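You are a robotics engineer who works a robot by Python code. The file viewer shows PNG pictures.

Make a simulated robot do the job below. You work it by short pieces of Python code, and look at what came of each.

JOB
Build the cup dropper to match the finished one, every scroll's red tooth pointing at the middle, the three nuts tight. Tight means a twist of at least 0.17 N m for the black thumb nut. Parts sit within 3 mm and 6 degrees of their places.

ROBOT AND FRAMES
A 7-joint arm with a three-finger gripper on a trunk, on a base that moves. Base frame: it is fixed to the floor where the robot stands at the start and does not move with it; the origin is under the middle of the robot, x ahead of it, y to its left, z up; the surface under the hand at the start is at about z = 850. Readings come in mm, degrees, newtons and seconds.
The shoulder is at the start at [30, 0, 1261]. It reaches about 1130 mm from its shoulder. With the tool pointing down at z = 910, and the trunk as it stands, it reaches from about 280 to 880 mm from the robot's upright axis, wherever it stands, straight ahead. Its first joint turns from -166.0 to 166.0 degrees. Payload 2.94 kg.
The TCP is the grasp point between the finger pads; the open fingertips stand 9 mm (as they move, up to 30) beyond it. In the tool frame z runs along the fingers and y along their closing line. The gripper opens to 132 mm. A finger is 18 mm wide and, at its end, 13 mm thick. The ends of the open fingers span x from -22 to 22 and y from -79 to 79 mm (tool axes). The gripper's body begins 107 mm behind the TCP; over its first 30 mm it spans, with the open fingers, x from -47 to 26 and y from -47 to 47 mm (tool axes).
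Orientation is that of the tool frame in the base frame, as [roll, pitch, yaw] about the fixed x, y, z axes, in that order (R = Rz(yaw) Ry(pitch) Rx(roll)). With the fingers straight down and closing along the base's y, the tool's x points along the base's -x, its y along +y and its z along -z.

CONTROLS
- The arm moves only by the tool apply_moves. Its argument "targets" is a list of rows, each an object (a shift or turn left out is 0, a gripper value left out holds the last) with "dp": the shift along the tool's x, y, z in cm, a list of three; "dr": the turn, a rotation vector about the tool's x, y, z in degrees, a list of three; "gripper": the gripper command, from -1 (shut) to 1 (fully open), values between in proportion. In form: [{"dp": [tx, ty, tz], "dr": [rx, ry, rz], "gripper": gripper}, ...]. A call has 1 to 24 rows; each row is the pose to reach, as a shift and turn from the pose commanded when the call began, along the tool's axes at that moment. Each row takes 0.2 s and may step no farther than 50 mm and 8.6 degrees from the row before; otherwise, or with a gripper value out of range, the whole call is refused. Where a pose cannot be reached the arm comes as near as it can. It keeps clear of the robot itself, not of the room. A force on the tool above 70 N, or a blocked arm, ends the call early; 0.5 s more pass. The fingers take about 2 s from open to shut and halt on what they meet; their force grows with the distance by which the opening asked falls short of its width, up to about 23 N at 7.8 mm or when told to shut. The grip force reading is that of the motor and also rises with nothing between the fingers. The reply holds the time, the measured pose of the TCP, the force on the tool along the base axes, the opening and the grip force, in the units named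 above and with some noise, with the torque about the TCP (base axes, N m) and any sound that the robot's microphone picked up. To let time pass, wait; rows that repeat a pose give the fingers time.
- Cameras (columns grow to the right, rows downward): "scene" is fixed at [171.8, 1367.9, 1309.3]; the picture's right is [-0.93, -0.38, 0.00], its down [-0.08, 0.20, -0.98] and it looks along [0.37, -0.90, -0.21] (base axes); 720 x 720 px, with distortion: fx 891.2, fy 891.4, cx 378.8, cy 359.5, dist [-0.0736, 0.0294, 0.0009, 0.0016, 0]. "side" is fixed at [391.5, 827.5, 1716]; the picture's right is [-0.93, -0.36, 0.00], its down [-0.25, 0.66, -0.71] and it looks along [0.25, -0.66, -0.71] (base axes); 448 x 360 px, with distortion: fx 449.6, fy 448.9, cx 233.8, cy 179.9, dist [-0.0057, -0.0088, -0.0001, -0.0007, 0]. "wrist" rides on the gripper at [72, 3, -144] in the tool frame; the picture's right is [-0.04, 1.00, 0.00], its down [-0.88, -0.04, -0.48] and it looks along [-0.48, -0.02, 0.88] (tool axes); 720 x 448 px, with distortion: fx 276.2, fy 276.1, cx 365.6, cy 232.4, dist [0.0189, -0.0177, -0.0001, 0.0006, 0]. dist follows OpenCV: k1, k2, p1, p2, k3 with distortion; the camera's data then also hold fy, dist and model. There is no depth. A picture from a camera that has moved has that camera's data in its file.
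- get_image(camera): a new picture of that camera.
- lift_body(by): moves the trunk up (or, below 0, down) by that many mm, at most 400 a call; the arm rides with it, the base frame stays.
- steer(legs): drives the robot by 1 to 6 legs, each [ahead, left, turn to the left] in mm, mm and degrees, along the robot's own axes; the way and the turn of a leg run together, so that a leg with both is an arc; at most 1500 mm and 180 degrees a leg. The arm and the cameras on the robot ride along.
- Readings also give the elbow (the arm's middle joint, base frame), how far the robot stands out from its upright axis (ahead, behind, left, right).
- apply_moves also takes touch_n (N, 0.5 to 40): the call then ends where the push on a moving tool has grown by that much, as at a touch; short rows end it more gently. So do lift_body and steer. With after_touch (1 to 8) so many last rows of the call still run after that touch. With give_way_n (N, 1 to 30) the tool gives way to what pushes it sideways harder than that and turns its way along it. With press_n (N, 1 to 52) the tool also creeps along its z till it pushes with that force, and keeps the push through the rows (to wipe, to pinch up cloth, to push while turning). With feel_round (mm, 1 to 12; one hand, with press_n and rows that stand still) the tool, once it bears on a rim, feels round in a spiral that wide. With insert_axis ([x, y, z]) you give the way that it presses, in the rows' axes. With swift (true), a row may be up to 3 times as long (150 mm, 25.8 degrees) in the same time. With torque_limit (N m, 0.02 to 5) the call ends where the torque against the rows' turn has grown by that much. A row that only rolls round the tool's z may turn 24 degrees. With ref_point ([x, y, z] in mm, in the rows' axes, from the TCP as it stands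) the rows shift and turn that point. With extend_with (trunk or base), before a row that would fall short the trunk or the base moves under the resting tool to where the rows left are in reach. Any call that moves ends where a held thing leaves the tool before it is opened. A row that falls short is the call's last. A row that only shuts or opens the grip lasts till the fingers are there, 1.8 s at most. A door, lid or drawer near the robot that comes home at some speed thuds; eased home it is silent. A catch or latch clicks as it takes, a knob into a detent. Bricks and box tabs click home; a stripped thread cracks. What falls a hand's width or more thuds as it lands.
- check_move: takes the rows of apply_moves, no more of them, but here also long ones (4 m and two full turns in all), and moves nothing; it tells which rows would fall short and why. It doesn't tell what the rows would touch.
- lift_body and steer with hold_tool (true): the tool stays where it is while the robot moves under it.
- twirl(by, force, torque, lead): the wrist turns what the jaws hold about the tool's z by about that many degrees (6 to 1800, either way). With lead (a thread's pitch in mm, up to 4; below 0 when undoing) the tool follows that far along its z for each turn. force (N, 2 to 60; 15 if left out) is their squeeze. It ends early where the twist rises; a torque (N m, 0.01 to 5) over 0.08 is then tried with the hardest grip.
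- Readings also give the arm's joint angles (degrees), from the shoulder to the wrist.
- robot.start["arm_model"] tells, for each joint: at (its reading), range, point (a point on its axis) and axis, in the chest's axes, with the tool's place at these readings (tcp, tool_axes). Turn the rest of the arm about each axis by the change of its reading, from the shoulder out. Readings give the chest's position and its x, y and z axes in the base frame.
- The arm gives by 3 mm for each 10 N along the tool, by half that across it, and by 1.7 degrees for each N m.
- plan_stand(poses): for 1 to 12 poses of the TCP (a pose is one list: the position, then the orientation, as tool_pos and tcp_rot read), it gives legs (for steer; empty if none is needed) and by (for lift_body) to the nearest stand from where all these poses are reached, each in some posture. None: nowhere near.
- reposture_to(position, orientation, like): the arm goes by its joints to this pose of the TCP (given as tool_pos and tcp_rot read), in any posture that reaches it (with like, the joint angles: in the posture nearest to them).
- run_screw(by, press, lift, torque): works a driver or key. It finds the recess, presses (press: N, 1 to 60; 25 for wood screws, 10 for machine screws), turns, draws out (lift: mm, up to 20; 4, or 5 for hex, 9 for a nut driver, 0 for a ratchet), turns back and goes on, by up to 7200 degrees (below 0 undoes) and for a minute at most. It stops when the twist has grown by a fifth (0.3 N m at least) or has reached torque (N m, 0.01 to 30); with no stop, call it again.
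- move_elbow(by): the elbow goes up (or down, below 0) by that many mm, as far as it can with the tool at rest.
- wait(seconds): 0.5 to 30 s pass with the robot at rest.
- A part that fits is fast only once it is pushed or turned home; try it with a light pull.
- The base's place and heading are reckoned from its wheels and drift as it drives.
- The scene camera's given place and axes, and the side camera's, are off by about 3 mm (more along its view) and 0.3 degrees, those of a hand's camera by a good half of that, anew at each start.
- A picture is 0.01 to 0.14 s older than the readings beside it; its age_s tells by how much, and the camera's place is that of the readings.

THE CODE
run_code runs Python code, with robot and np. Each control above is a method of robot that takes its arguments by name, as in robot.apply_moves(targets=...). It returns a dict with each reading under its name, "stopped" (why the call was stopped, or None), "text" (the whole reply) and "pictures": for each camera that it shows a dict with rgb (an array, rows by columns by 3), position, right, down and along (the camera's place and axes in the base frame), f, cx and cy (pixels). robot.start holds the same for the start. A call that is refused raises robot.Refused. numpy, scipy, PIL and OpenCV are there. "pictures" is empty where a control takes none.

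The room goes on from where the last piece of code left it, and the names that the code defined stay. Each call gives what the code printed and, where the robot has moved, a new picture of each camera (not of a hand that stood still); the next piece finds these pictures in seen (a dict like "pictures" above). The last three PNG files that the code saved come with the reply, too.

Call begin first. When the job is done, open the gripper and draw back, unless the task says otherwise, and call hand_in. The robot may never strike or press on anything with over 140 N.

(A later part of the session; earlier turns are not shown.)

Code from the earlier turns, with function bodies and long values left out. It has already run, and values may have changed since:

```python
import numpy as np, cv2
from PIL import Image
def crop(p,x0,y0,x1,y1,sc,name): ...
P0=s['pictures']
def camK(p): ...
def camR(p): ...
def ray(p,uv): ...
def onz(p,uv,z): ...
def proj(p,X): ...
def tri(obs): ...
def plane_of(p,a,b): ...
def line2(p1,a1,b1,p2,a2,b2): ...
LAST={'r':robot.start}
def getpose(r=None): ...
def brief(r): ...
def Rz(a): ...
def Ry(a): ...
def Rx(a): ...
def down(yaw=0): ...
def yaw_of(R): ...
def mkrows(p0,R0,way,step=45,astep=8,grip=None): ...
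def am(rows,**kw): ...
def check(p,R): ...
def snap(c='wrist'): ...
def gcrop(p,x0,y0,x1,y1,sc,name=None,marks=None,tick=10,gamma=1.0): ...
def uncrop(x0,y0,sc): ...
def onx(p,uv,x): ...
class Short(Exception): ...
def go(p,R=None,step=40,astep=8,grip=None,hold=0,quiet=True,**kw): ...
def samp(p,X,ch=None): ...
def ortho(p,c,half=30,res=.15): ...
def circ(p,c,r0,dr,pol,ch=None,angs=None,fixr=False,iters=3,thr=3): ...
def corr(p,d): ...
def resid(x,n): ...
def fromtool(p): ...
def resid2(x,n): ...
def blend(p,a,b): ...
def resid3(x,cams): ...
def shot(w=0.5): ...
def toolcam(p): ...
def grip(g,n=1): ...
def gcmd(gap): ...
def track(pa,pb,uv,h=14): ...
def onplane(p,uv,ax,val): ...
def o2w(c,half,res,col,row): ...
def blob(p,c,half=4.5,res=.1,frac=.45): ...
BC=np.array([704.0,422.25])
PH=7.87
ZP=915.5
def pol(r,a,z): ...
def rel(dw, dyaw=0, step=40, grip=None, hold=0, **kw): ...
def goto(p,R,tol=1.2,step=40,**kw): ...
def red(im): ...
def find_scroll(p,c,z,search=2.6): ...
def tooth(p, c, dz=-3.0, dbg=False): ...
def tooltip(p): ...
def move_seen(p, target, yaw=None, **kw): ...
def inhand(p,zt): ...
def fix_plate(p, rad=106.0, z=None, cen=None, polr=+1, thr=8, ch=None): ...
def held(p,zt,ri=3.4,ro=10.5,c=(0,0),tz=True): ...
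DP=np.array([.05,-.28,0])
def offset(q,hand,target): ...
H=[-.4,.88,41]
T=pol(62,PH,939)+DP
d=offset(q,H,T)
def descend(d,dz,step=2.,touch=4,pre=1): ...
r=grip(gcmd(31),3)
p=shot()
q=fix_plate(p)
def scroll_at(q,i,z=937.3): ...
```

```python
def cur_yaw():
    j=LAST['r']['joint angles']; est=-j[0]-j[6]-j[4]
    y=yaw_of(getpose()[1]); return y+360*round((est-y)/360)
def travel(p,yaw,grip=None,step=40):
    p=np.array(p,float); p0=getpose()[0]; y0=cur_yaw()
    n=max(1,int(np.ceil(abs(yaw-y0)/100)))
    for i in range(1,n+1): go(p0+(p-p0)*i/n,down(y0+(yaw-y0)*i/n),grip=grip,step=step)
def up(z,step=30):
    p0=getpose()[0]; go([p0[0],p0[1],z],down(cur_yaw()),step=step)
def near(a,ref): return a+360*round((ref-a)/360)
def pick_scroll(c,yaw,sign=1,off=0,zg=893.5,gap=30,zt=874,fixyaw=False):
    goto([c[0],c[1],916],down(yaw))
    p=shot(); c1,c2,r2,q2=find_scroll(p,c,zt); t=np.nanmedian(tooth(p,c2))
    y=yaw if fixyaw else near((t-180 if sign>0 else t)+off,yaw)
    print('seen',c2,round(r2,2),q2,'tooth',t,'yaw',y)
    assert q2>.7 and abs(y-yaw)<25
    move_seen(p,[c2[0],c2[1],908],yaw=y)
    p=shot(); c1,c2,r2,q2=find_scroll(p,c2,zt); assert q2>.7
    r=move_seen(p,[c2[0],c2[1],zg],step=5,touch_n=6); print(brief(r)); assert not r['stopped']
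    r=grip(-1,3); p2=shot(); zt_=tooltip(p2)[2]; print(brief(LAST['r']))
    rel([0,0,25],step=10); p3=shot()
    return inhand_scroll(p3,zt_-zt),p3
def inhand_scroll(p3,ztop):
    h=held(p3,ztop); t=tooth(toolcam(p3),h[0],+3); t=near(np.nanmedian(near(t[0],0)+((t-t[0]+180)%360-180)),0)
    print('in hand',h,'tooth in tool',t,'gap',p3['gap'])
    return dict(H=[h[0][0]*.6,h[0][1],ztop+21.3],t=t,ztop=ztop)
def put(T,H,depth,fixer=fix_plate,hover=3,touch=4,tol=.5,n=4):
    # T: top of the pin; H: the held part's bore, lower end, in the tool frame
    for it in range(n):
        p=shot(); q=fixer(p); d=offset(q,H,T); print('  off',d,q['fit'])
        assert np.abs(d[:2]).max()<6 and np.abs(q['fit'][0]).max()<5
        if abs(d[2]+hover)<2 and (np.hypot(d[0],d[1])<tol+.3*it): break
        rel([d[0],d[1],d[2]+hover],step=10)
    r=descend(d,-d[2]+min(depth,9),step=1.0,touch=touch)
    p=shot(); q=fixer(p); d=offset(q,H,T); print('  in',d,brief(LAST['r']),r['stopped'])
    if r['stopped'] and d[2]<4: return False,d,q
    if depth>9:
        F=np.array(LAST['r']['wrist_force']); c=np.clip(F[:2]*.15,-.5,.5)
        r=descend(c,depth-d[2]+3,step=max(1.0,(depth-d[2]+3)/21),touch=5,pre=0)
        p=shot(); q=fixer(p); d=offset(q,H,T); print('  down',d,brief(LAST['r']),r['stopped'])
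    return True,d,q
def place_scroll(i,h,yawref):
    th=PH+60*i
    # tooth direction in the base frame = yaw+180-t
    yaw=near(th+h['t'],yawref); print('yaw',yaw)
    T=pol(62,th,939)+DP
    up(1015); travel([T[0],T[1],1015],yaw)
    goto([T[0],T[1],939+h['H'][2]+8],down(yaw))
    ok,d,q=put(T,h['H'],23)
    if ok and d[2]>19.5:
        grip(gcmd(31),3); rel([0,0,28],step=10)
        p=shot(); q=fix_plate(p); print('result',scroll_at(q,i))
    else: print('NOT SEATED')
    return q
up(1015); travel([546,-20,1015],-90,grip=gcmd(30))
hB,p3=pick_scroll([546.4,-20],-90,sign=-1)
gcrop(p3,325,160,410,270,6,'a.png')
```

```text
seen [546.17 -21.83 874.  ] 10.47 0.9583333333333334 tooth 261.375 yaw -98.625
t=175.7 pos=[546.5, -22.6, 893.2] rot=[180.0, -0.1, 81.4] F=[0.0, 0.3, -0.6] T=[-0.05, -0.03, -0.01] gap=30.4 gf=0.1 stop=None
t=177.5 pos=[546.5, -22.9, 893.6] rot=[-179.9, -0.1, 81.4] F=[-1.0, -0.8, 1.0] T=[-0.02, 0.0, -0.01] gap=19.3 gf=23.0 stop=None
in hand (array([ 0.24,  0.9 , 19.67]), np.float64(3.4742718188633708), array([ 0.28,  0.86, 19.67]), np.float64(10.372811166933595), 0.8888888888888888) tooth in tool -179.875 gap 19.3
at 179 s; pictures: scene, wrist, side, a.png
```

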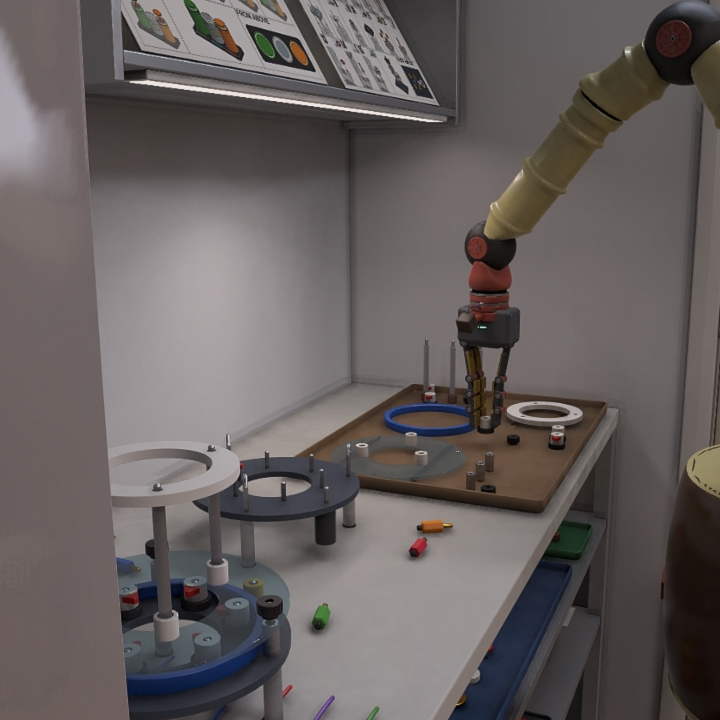

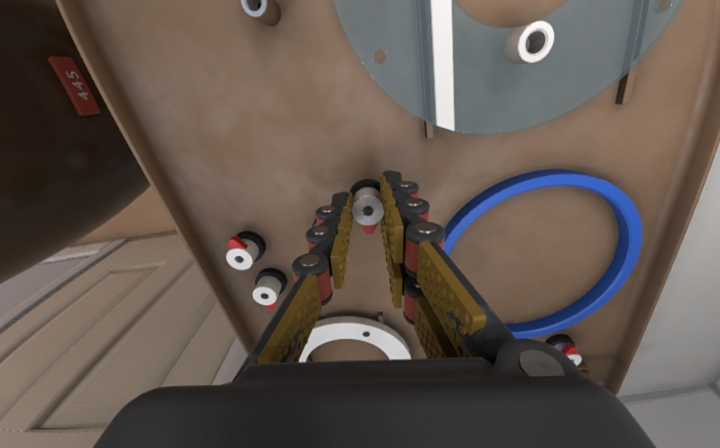

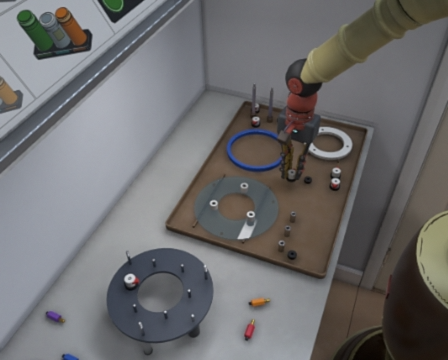

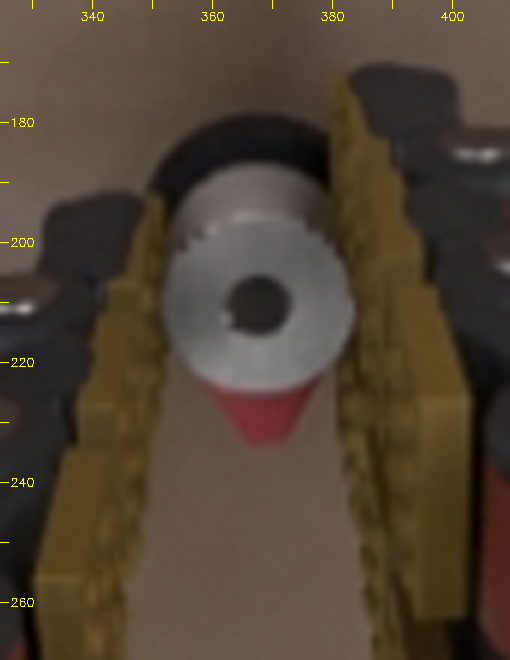

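```python
q=place_scroll(3,hB,8)
gcrop(q,240,100,500,350,4,'a.png',marks=[proj(q,np.array([pol(106,a,ZP) for a in range(0,360,5)]))])
```

```text
yaw 7.9950000000000045
  off [-0.42 -0.24 -8.23] (array([1.39, 0.68, 0.3 ]), 0.15, 0.68)
  off [-0.31 -0.37 -2.78] (array([ 1.2 , -0.45,  0.02]), 0.15, 0.68)
  in [-0.83  0.48  0.7 ] t=193.2 pos=[642.2, 411.3, 980.5] rot=[179.9, 0.2, -172.0] F=[1.3, 1.6, 0.4] T=[0.05, -0.05, -0.04] gap=19.3 gf=23.2 stop=None stopped in row 9: the force on the tool changed by as much as was asked; the commanded pose now lies on the row's line, as far along as the tool got
NOT SEATED
at 193 s; pictures: scene, wrist, side, a.png
```

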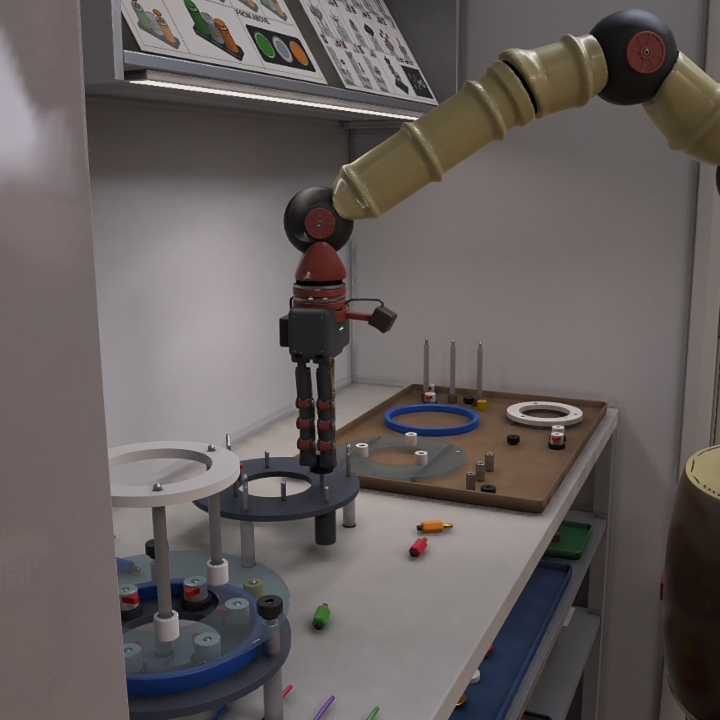

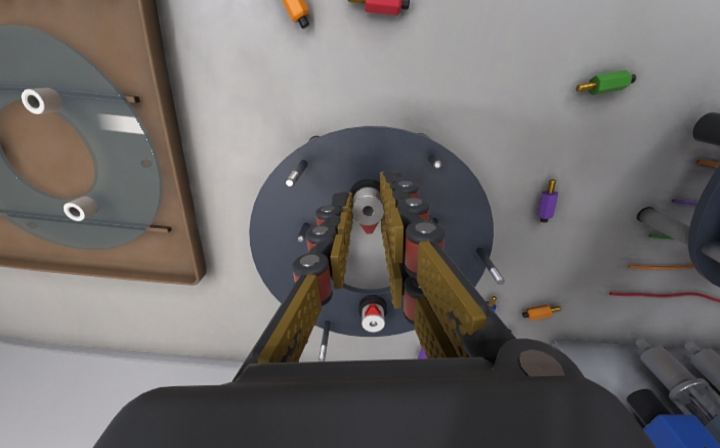

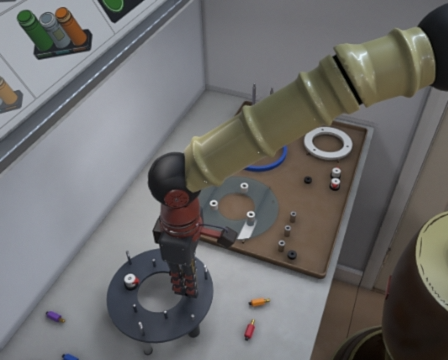

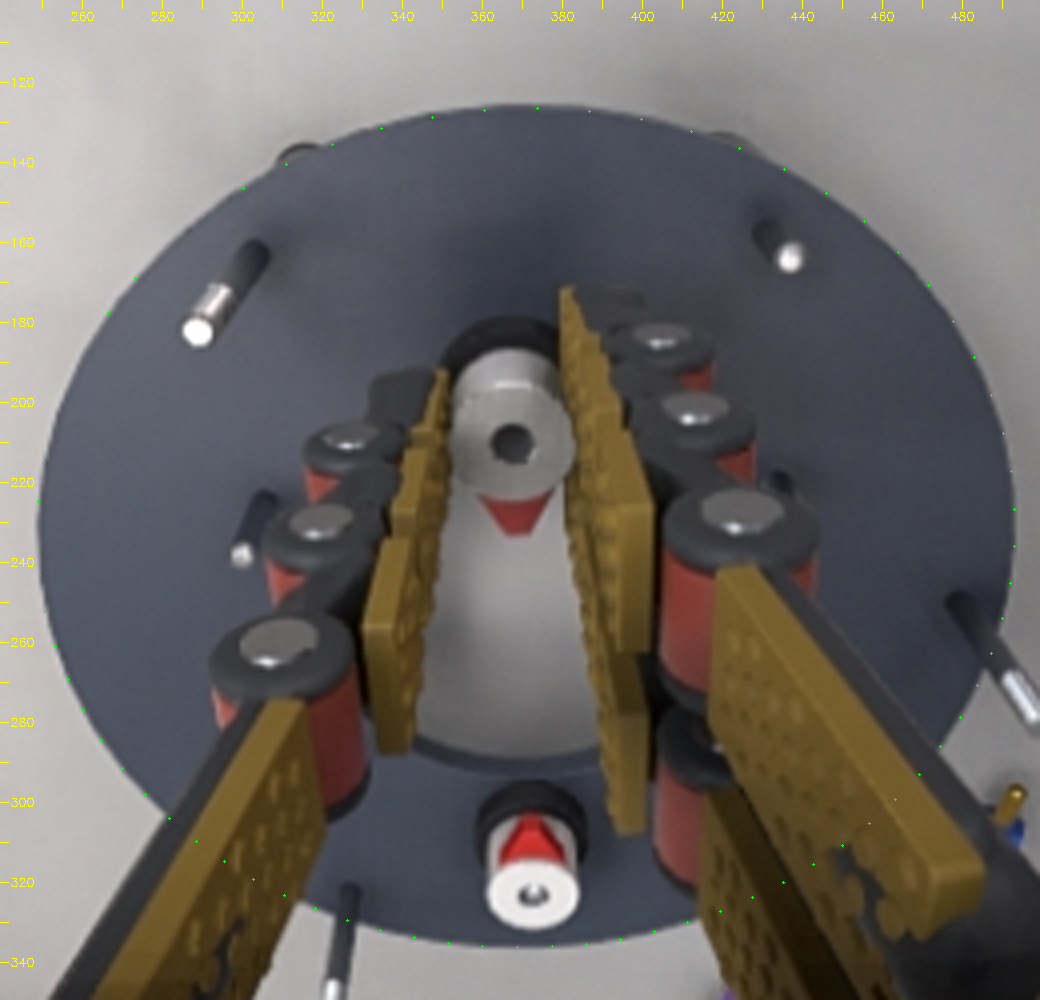

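```python
def fix_plate(p,rad=106.,z=None,cen=None,polr=+1,thr=8,ch=None):
    z=ZP if z is None else z; cen=BC if cen is None else cen
    q=dict(p)
    for it in range(2):
        a=np.arange(0,360,2.); n=np.c_[np.cos(np.radians(a)),np.sin(np.radians(a))]
        X=np.c_[cen[0]+rad*n[:,0],cen[1]+rad*n[:,1],np.full(len(a),z)]
        uv=proj(q,X); ok=(uv[:,0]>6)&(uv[:,0]<714)&(uv[:,1]>6)&(uv[:,1]<350)
        ok&=((np.array(q['position'])[:2]-X[:,:2])*n).sum(1)<0
        c,r_,e,qq=circ(q,[cen[0],cen[1],z],rad,3.5 if it==0 else 1.2,polr,angs=a[ok],thr=thr,ch=ch)
        o=np.array(q['position']); k=rad/r_
        q['position']=np.array([cen[0],cen[1],z])+(o-c)*k
    q['fit']=(q['position']-p['position'],round(e,2),round(qq,2))
    return q
p=shot(); q=fix_plate(p); T=pol(62,PH+180,939)+DP
print(q['fit'],offset(q,hB['H'],T),brief(LAST['r']))
print(scroll_at(q,0),blob(q,pol(62,PH+240,937.3)+DP)[0]-pol(62,PH+240,937.3)-DP)
rel([0,0,4])
def finish_scroll(i,h):
    T=pol(62,PH+60*i,939)+DP
    ok,d,q=put(T,h['H'],23)
    if ok and d[2]>19.5:
        grip(gcmd(31),3); rel([0,0,28],step=10)
        p=shot(); q=fix_plate(p); print('result',scroll_at(q,i))
    else: print('NOT SEATED')
    return q
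q=finish_scroll(3,hB)
```

```text
(array([ 1.21,  0.14, -0.95]), 0.1, 0.72) [-0.57  0.6   0.54] t=193.7 pos=[642.1, 411.3, 980.6] rot=[179.9, 0.2, -172.0] F=[2.2, 1.3, -0.4] T=[0.1, -0.05, -0.01] gap=19.3 gf=22.6 stop=None
(array([ 1.19, -0.08,  0.  ]), np.float64(10.74), 0.9, array([0.88, 0.88, 0.63, 0.38])) [0.68 0.03 0.  ]
  off [-0.12  0.79 -3.  ] (array([0.82, 0.49, 0.19]), 0.15, 0.68)
  off [ 0.14 -0.15 -3.22] (array([ 0.81, -0.35,  0.02]), 0.15, 0.66)
  in [-0.72  0.32  0.72] t=199.0 pos=[642.4, 412.8, 978.6] rot=[179.9, 0.2, -172.1] F=[1.4, 1.3, 0.6] T=[0.04, -0.07, -0.01] gap=19.3 gf=22.7 stop=None stopped in row 10: the force on the tool changed by as much as was asked; the commanded pose now lies on the row's line, as far along as the tool got
NOT SEATED
at 199 s; pictures: scene, wrist, side
```

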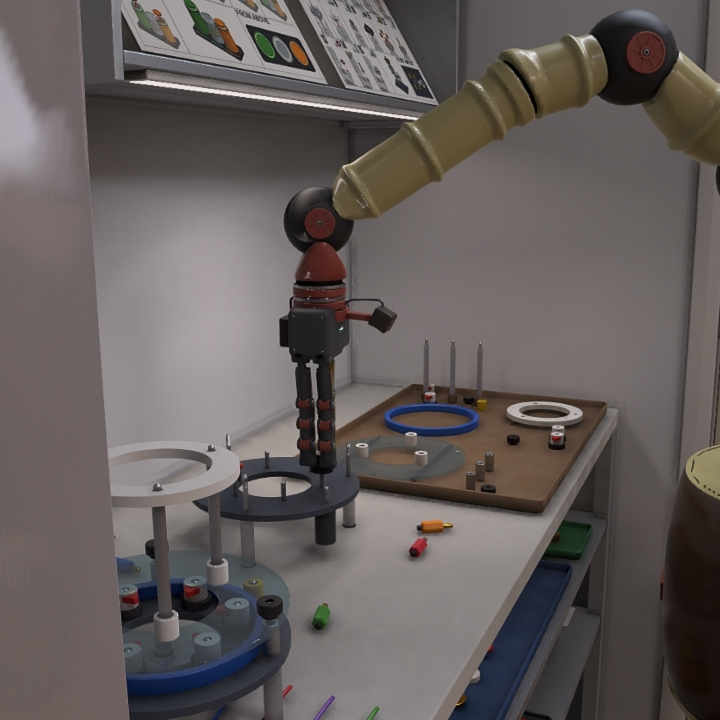

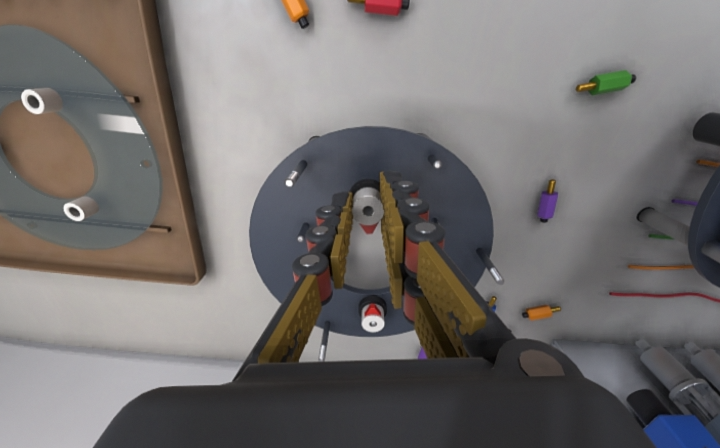

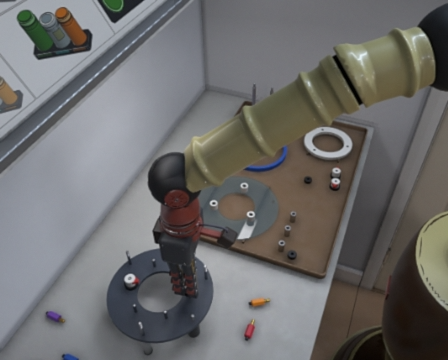

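```python
def meanF(w=0.6):
    r=robot.wait(seconds=w); LAST['r']=r; return np.array(r['wrist_force'],float)
def follow(T,H,depth,fixer=fix_plate,n=6,touch=5,F0=np.zeros(3)):
    for it in range(n):
        F=meanF(1.0)-F0; c=F[:2]*.35; k=np.linalg.norm(c)
        if k>.8: c*=.8/k
        if k<.25: c*=0
        p=shot(); q=fixer(p); d=offset(q,H,T); print('  F',F,'off',d)
        if d[2]>depth-3: break
        r=descend(c,min(depth-d[2]+3,20),step=1.0,touch=touch,pre=1)
    return d,q
d,q=follow(T,hB['H'],23)
```

```text
F [1.9 2.3 0.9] off [-0.52  0.44  0.58]
  F [1.4 0.8 0. ] off [-0.62  0.31 20.37]
at 207 s; pictures: scene, wrist, side
```

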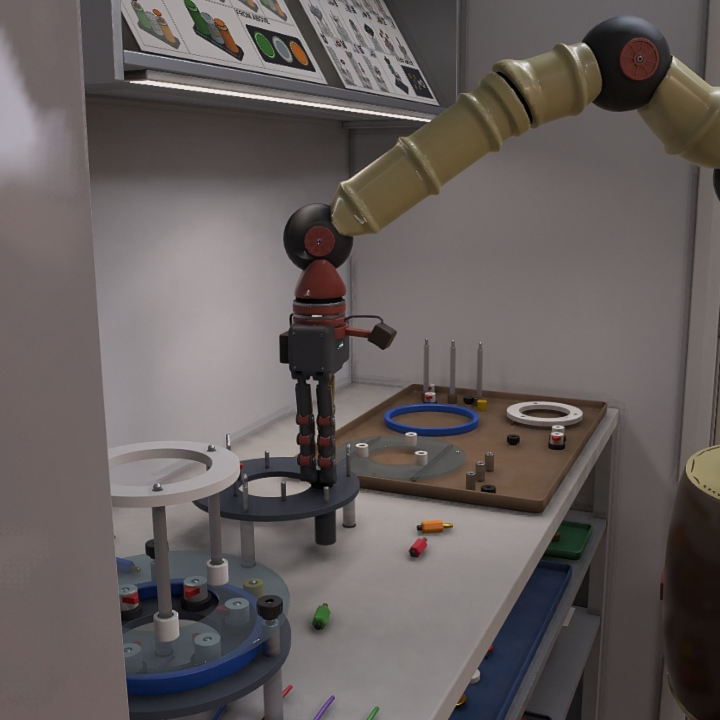

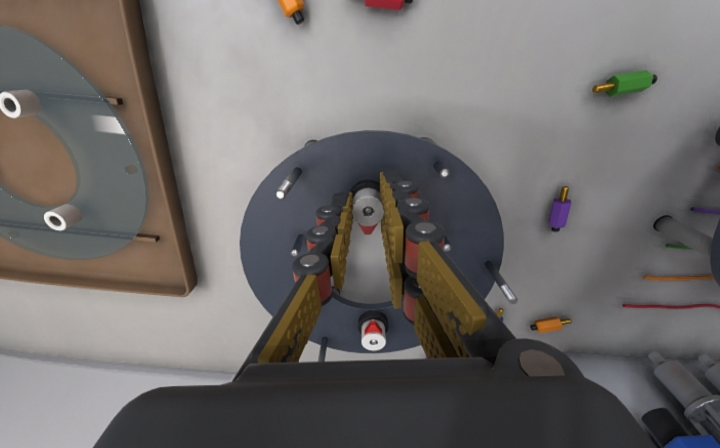

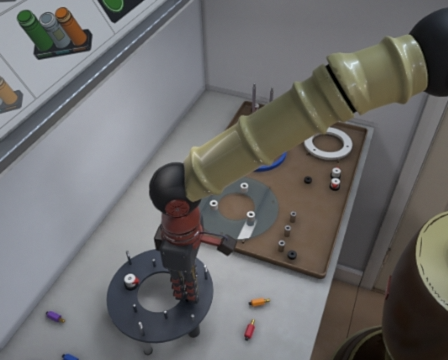

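```python
r=descend([.3,.1],4,step=.5,touch=4,pre=0); print(brief(r))
grip(gcmd(31),3); rel([0,0,28],step=10)
p=shot(); q=fix_plate(p); print('result',scroll_at(q,3),scroll_at(q,0))
def finish_scroll(i,h):
    T=pol(62,PH+60*i,939)+DP
    ok,d,q=put(T,h['H'],23)
    if d[2]<19.5: d,q=follow(T,h['H'],23,n=4)
    if d[2]>19.5:
        if d[2]<21: r=descend([0,0],4,step=.5,touch=4,pre=0); print(brief(r))
        grip(gcmd(31),3); rel([0,0,28],step=10)
        p=shot(); q=fix_plate(p); print('result',scroll_at(q,i))
    else: raise Short('NOT SEATED')
    return q
def place_scroll(i,h,yawref):
    th=PH+60*i; yaw=near(th+h['t'],yawref); print('yaw',yaw)
    T=pol(62,th,939)+DP
    up(1015); travel([T[0],T[1],1015],yaw)
    goto([T[0],T[1],939+h['H'][2]+8],down(yaw))
    return finish_scroll(i,h)
up(1015); travel([435,-54,1000],-90,grip=gcmd(30))
hC,p3=pick_scroll([435.3,-54],-90,sign=+1)
gcrop(p3,325,160,410,270,6,'a.png')
```

```text
t=209.3 pos=[643.5, 413.9, 956.3] rot=[-179.7, 0.0, -172.1] F=[-0.3, -0.9, 0.6] T=[-0.03, -0.01, -0.01] gap=19.3 gf=22.4 stop=stopped in row 9: the force on the tool changed by as much as was asked; the commanded pose now lies on the row's line, as far along as the tool got
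result (array([0.95, 0.78, 0.  ]), np.float64(10.55), 0.9, array([-3.87, -3.87, -3.37, -3.12])) (array([ 1.15, -0.05,  0.  ]), np.float64(10.74), 0.94, array([1.13, 1.13, 1.13, 1.13]))
seen [434.69 -53.82 874.  ] 10.54 0.8611111111111112 tooth 90.5 yaw -89.5
t=222.4 pos=[435.1, -52.3, 892.8] rot=[179.9, 0.0, 90.6] F=[0.0, -0.1, -0.1] T=[0.04, 0.01, -0.02] gap=30.4 gf=0.0 stop=None
t=224.3 pos=[435.4, -52.9, 894.0] rot=[180.0, 0.0, 90.6] F=[0.2, -1.3, 1.2] T=[-0.02, 0.03, 0.01] gap=19.1 gf=22.8 stop=None
in hand (array([-0.04,  0.46, 19.93]), np.float64(3.630017292957665), array([ 0.17,  0.88, 19.93]), np.float64(10.420816646853622), 0.7916666666666666) tooth in tool 0.625 gap 19.1
at 226 s; pictures: scene, wrist, side, a.png
```

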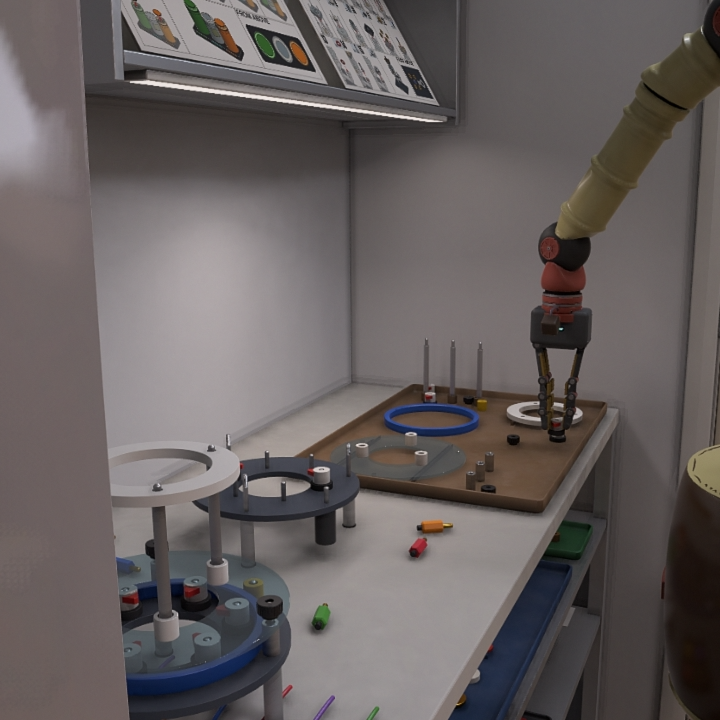

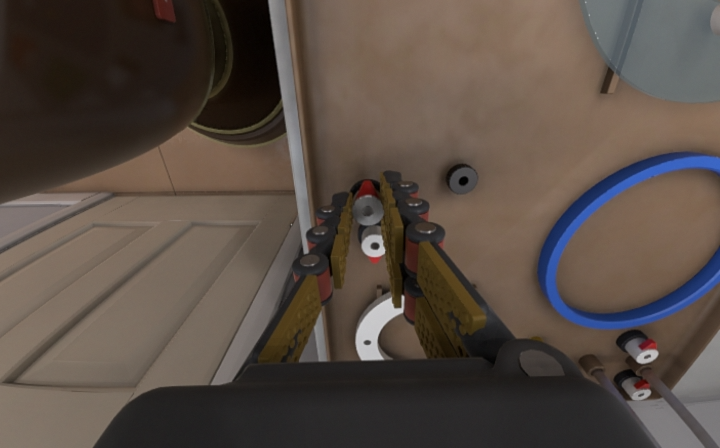

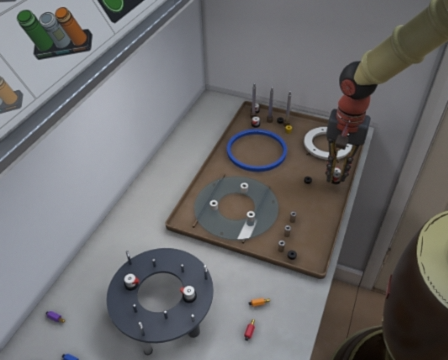

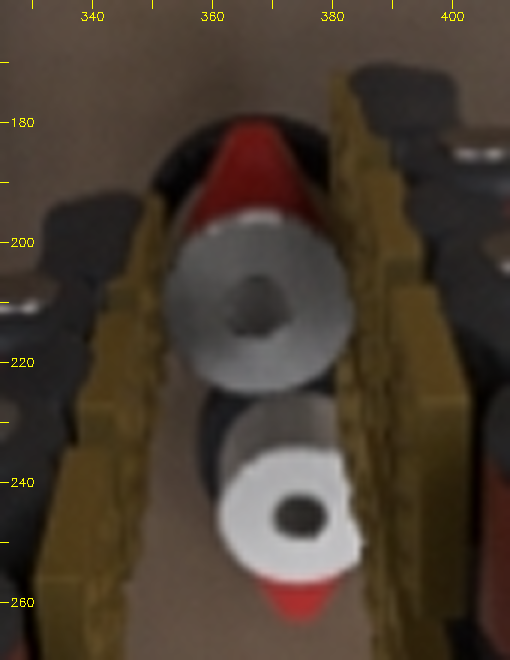

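```python
hC['H'][1]=.85
def inhand_scroll(p3,ztop):
    h=held(p3,ztop); c=np.array([h[2][0],.88,ztop]); t=tooth(toolcam(p3),c,+3); t=near(np.nanmedian(near(t[0],0)+((t-t[0]+180)%360-180)),0)
    print('in hand',h,'tooth in tool',t,'gap',p3['gap'])
    return dict(H=[h[2][0]*.6,.88,ztop+21.3],t=t,ztop=ztop)
hC=inhand_scroll(p3,19.93)
q=place_scroll(4,hC,-112)
for i in (0,3,4): print(i,scroll_at(q,i))
Image.fromarray(ortho(q,[BC[0],BC[1],937.3],90,.18)).save('a.png')
```

```text
in hand (array([-0.04,  0.46, 19.93]), np.float64(3.6312374985232796), array([ 0.17,  0.88, 19.93]), np.float64(10.421864773636656), 0.7916666666666666) tooth in tool -1.125 gap 19.1
yaw -113.255
  off [-0.32  0.15 -7.94] (array([-0.38, -0.09, -0.61]), 0.09, 0.82)
  off [-0.31 -0.42 -3.18] (array([-0.29, -0.37, -0.18]), 0.05, 0.81)
  in [-0.5   0.18  0.14] t=238.4 pos=[681.7, 364.9, 980.4] rot=[179.9, -0.2, 66.9] F=[-2.0, 1.2, 0.2] T=[0.03, 0.07, -0.03] gap=19.1 gf=23.2 stop=None stopped in row 9: the force on the tool changed by as much as was asked; the commanded pose now lies on the row's line, as far along as the tool got
  F [-1.8  1.5  0.6] off [-0.63  0.22  0.02]
  F [-0.5 -0.5 -0.3] off [-0.67 -0.69  0.18]
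  F [-1.3  0.   0.4] off [-0.11 -0.31 19.69]
  F [ 0.5  0.3 -0.7] off [ 0.67 -0.06 22.09]
result (array([-1.08, -0.11,  0.  ]), np.float64(10.5), 0.96, array([-2.62, -2.37, -2.12, -2.12]))
0 (array([-0.55, -0.31,  0.  ]), np.float64(10.56), 1.0, array([-1.37, -1.12, -0.87, -0.87]))
3 (array([-0.74,  0.81,  0.  ]), np.float64(10.51), 1.0, array([-3.37, -3.12, -3.12, -2.87]))
4 (array([-1.08, -0.11,  0.  ]), np.float64(10.5), 0.96, array([-2.62, -2.37, -2.12, -2.12]))
at 256 s; pictures: scene, wrist, side, a.png
```

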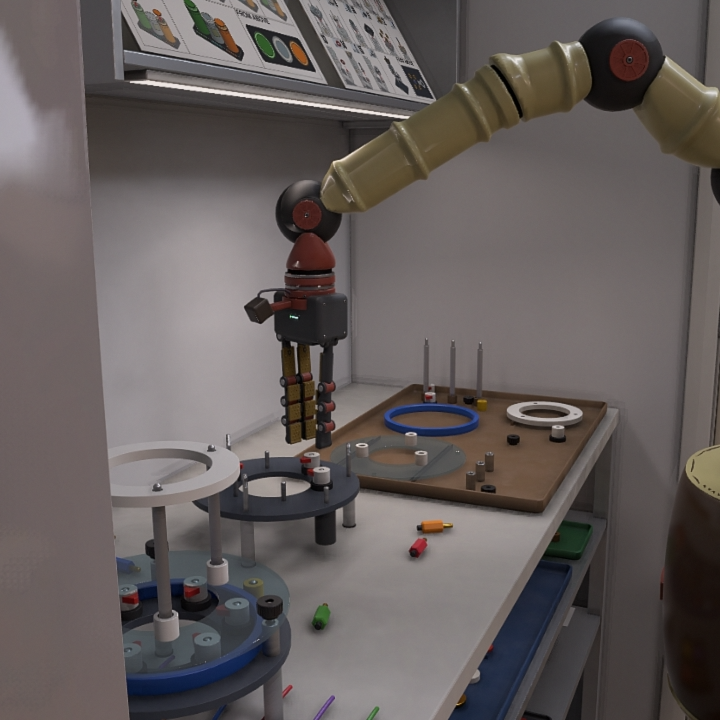

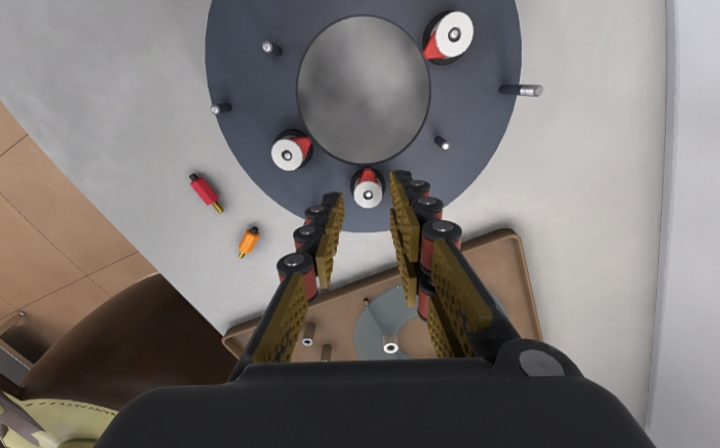

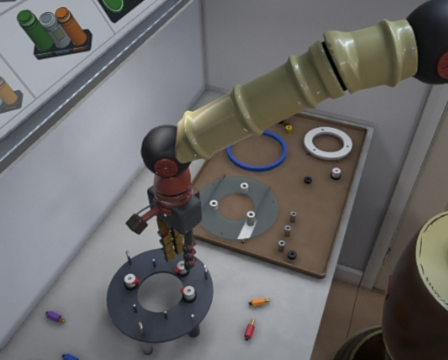

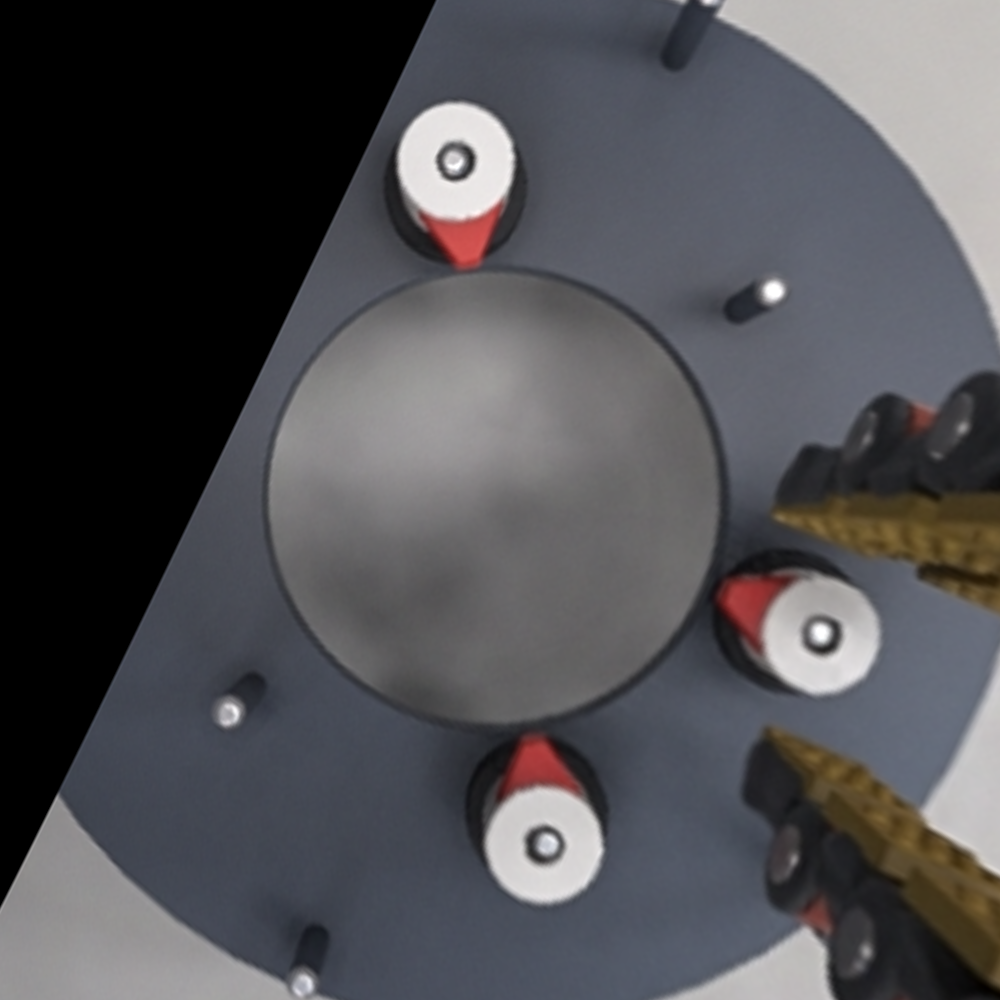

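```python
def drift():
    a=P0['scene']; b=snap('scene')
    for n,uv in dict(legR=(349,522),motor=(325,540),legF=(248,560),studFar=(228,441),rimR=(357,485),plug=(321,616),trayc=(543,508)).items():
        print(n,track(a,b,uv,7)-uv,end='; ')
    print()
    a=P0['side']; b=snap('side')
    for n,uv in dict(studN=(141,328),leg=(148,351),motor=(194,333),stud=(128,255),plug=(250,330)).items():
        print(n,track(a,b,uv,6)-uv,end='; ')
    print()
drift()
```

```text
legR [-0.11 -0.18]; motor [-0.16  0.02]; legF [ 0.82 -0.68]; studFar [0.07 0.12]; rimR [0.04 0.19]; plug [ 0.03 -0.94]; trayc [-0.66 -0.11]; 
studN [0.1  0.21]; leg [ 0.62 -0.14]; motor [-0.14 -0.04]; stud [0.11 0.21]; plug [-0.12  0.31];
at 256 s; pictures: none, as the robot has not moved
```

```python
DONE={0,3,4}
def pins_seen(q,skip=()):
    out=[]
    for i in range(6):
        if i in skip: continue
        c=pol(62,PH+60*i,937.3); uv=proj(q,c)
        if not(14<uv[1]<340): continue
        if i in DONE:
            c[2]=937.8; c2,r2,e2,q2=circ(q,c,10.5,1.8,-1,ch=2)
            if q2>.8 and abs(r2-10.5)<.4: out.append((i,c2-c))
        else:
            b=blob(q,c)
            if b and 10<b[1]<30 and np.linalg.norm(b[0]-c)<2: out.append((i,b[0]-c))
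    return out
def fit_phase(qs,skip=()):
    A=[];b=[]
    for q in qs:
        for i,d in pins_seen(q,skip):
            a=np.radians(PH+60*i)
            A+=[[1,0,-62*np.sin(a)],[0,1,62*np.cos(a)]]; b+=[d[0],d[1]]
    x,*_=np.linalg.lstsq(np.array(A),np.array(b),rcond=None)
    print('  pins shift',x[:2],'turn',round(np.degrees(x[2]),2),'n',len(b)//2,'rms',np.std(np.array(A)@x-b).round(2))
    return x[:2],np.degrees(x[2])
s_,a_=fit_phase([q]); PH+=a_; DP=np.array([s_[0]*.5,s_[1]*.5-.1,0]); print(PH,DP)
up(1015); travel([441,-94,1000],90,grip=gcmd(30))
hD,p3=pick_scroll([441,-94],90,sign=+1)
gcrop(p3,325,160,410,270,6,'a.png')
```

```text
pins shift [-0.52 -0.18] turn -0.3 n 5 rms 0.22
7.569947415233925 [-0.26 -0.19  0.  ]
seen [440.77 -94.58 874.  ] 10.6 0.9583333333333334 tooth 268.125 yaw 88.125
t=270.2 pos=[441.7, -95.0, 892.4] rot=[-179.8, -0.3, -91.9] F=[-0.2, 0.8, -0.4] T=[-0.03, -0.02, -0.01] gap=30.3 gf=0.1 stop=None
t=272.0 pos=[441.4, -94.9, 891.9] rot=[-179.8, -0.3, -91.9] F=[-0.2, 0.8, -0.4] T=[-0.02, -0.02, -0.01] gap=19.1 gf=23.0 stop=None
in hand (array([-0.24,  0.62, 18.37]), np.float64(3.680098802878693), array([-0.27,  0.52, 18.37]), np.float64(10.467116739010134), 0.8194444444444444) tooth in tool -1.75 gap 19.1
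at 274 s; pictures: scene, wrist, side, a.png
```

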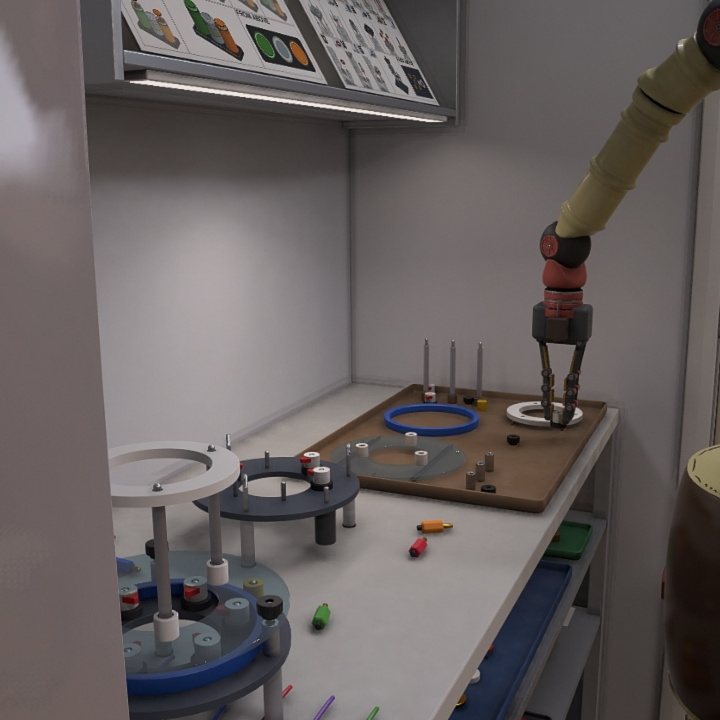

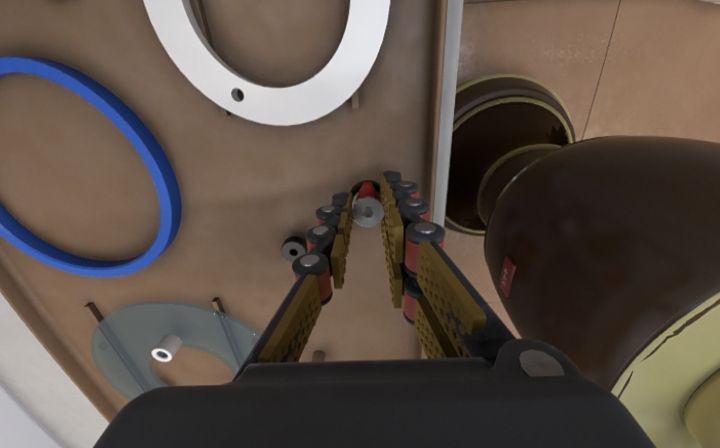

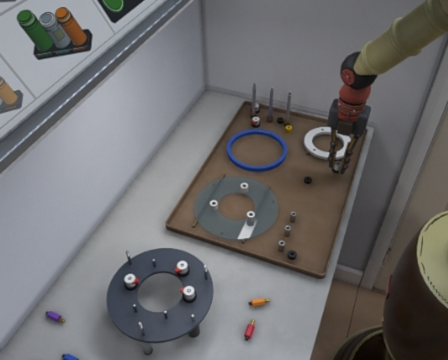

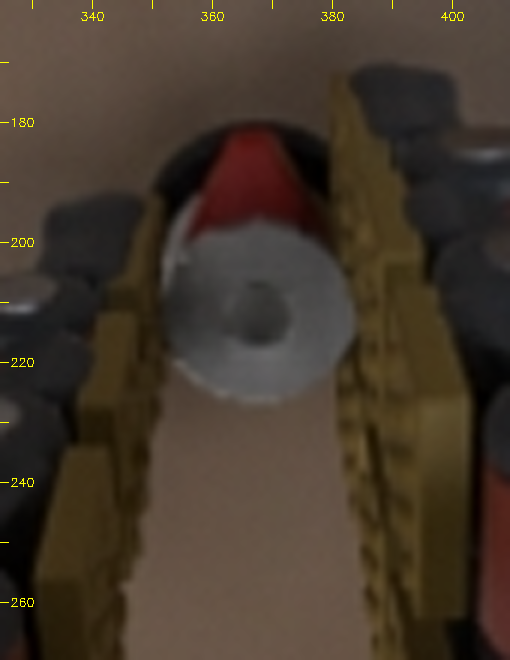

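```python
hD['t']=0.5; hD['H'][1]=.7
q=place_scroll(2,hD,128); DONE.add(2)
for i in (0,3,4,2): print(i,scroll_at(q,i))
s_,a_=fit_phase([q])
Image.fromarray(ortho(q,[BC[0],BC[1],937.3],90,.18)).save('a.png')
```

```text
yaw 128.0699474152339
  off [ 1.12 -0.11 -7.64] (array([-0.64,  0.27,  0.04]), 0.1, 0.81)
  off [-0.03  0.42 -3.73] (array([-0.13, -0.05,  0.65]), 0.06, 0.8)
  in [-0.74 -0.24 10.24] t=287.9 pos=[668.0, 472.1, 969.6] rot=[179.7, -0.1, -51.9] F=[-1.6, -0.9, -0.5] T=[-0.05, 0.05, -0.01] gap=19.1 gf=23.2 stop=None None
  down [-0.83  0.11 21.85] t=292.6 pos=[667.8, 471.9, 956.7] rot=[179.7, -0.1, -51.9] F=[-2.2, 0.8, 0.9] T=[0.04, 0.01, 0.01] gap=19.1 gf=23.0 stop=None stopped in row 17: the force on the tool changed by as much as was asked; the commanded pose now lies on the row's line, as far along as the tool got
result (array([0.34, 0.29, 0.  ]), np.float64(10.67), 0.92, array([3.18, 3.43, 3.93, 3.93]))
0 (array([-0.24,  0.33,  0.  ]), np.float64(10.53), 0.97, array([0.93, 0.68, 0.68, 0.43]))
3 (array([-0.15,  0.43,  0.  ]), np.float64(10.55), 1.0, array([-3.57, -3.57, -3.57, -3.32]))
4 (array([-0.1, -0.2,  0. ]), np.float64(10.48), 1.0, array([-2.32, -2.57, -2.57, -2.57]))
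2 (array([0.34, 0.29, 0.  ]), np.float64(10.67), 0.92, array([3.18, 3.43, 3.93, 3.93]))
  pins shift [-0.31  0.03] turn 0.0 n 5 rms 0.25
at 295 s; pictures: scene, wrist, side, a.png
```

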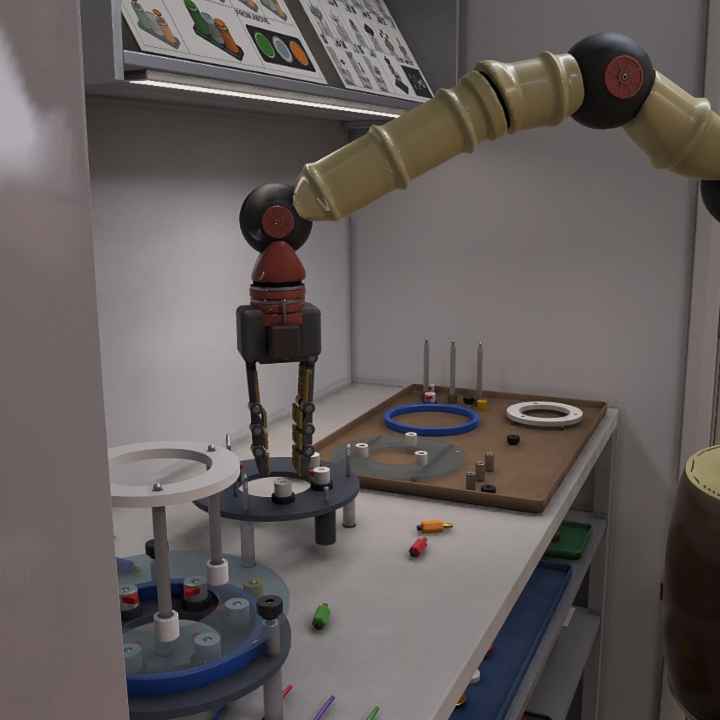

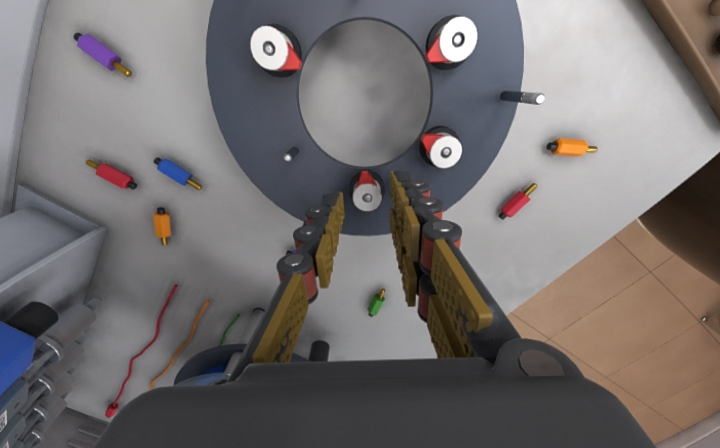

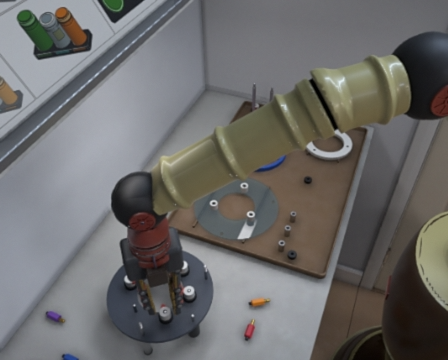

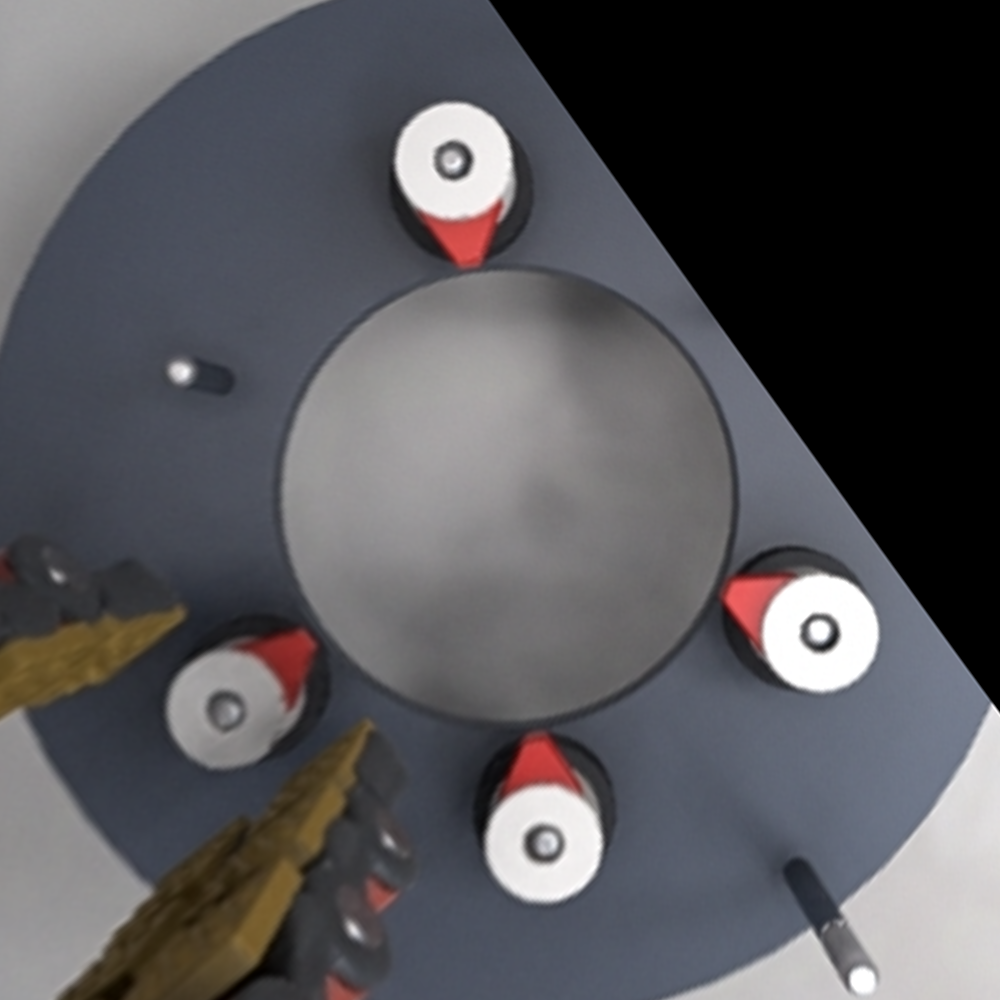

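```python
up(1015); travel([680,-140,1015],-77,grip=gcmd(28))
goto([680,-140,895],down(-77))
r=rel([0,0,-20],step=2,touch_n=5); print(brief(r))
pt=shot(); print(tooltip(pt),brief(LAST['r']))
rel([0,0,40]); pu=shot()
def blue(im): return im[...,2]-(im[...,0]+im[...,1])/2
obs=[]
for p in (pt,pu):
    c1,c2,r2,q2=find_scroll(p,[717.2,-236.7],872); print(c2,r2,q2); obs.append((p,proj(p,c2)))
up(1020); pv=shot(); c1,c2,r2,q2=find_scroll(pv,[717.2,-236.7],872); obs.append((pv,proj(pv,c2))); print(tri(obs))
gcrop(pt,260,150,500,360,5,'a.png')
```

```text
t=307.3 pos=[677.5, -140.2, 883.6] rot=[-179.9, -0.1, 102.8] F=[0.0, -0.4, 0.5] T=[-0.04, -0.04, 0.04] gap=28.1 gf=0.1 stop=stopped in row 8: the force on the tool changed by as much as was asked; the commanded pose now lies on the row's line, as far along as the tool got
[ 676.66 -140.78  883.85] t=307.8 pos=[677.3, -140.3, 883.5] rot=[-179.8, -0.1, 102.8] F=[0.1, 0.2, 0.1] T=[0.02, -0.02, -0.02] gap=28.1 gf=0.2 stop=None
[ 717.26 -238.85  872.  ] 10.719120558226523 0.9444444444444444
[ 718.03 -238.9   872.  ] 10.701856779765967 0.9722222222222222
(array([ 717.01, -236.95,  873.9 ]), [0.39, 0.5, 0.13])
at 311 s; pictures: scene, wrist, side, a.png
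```

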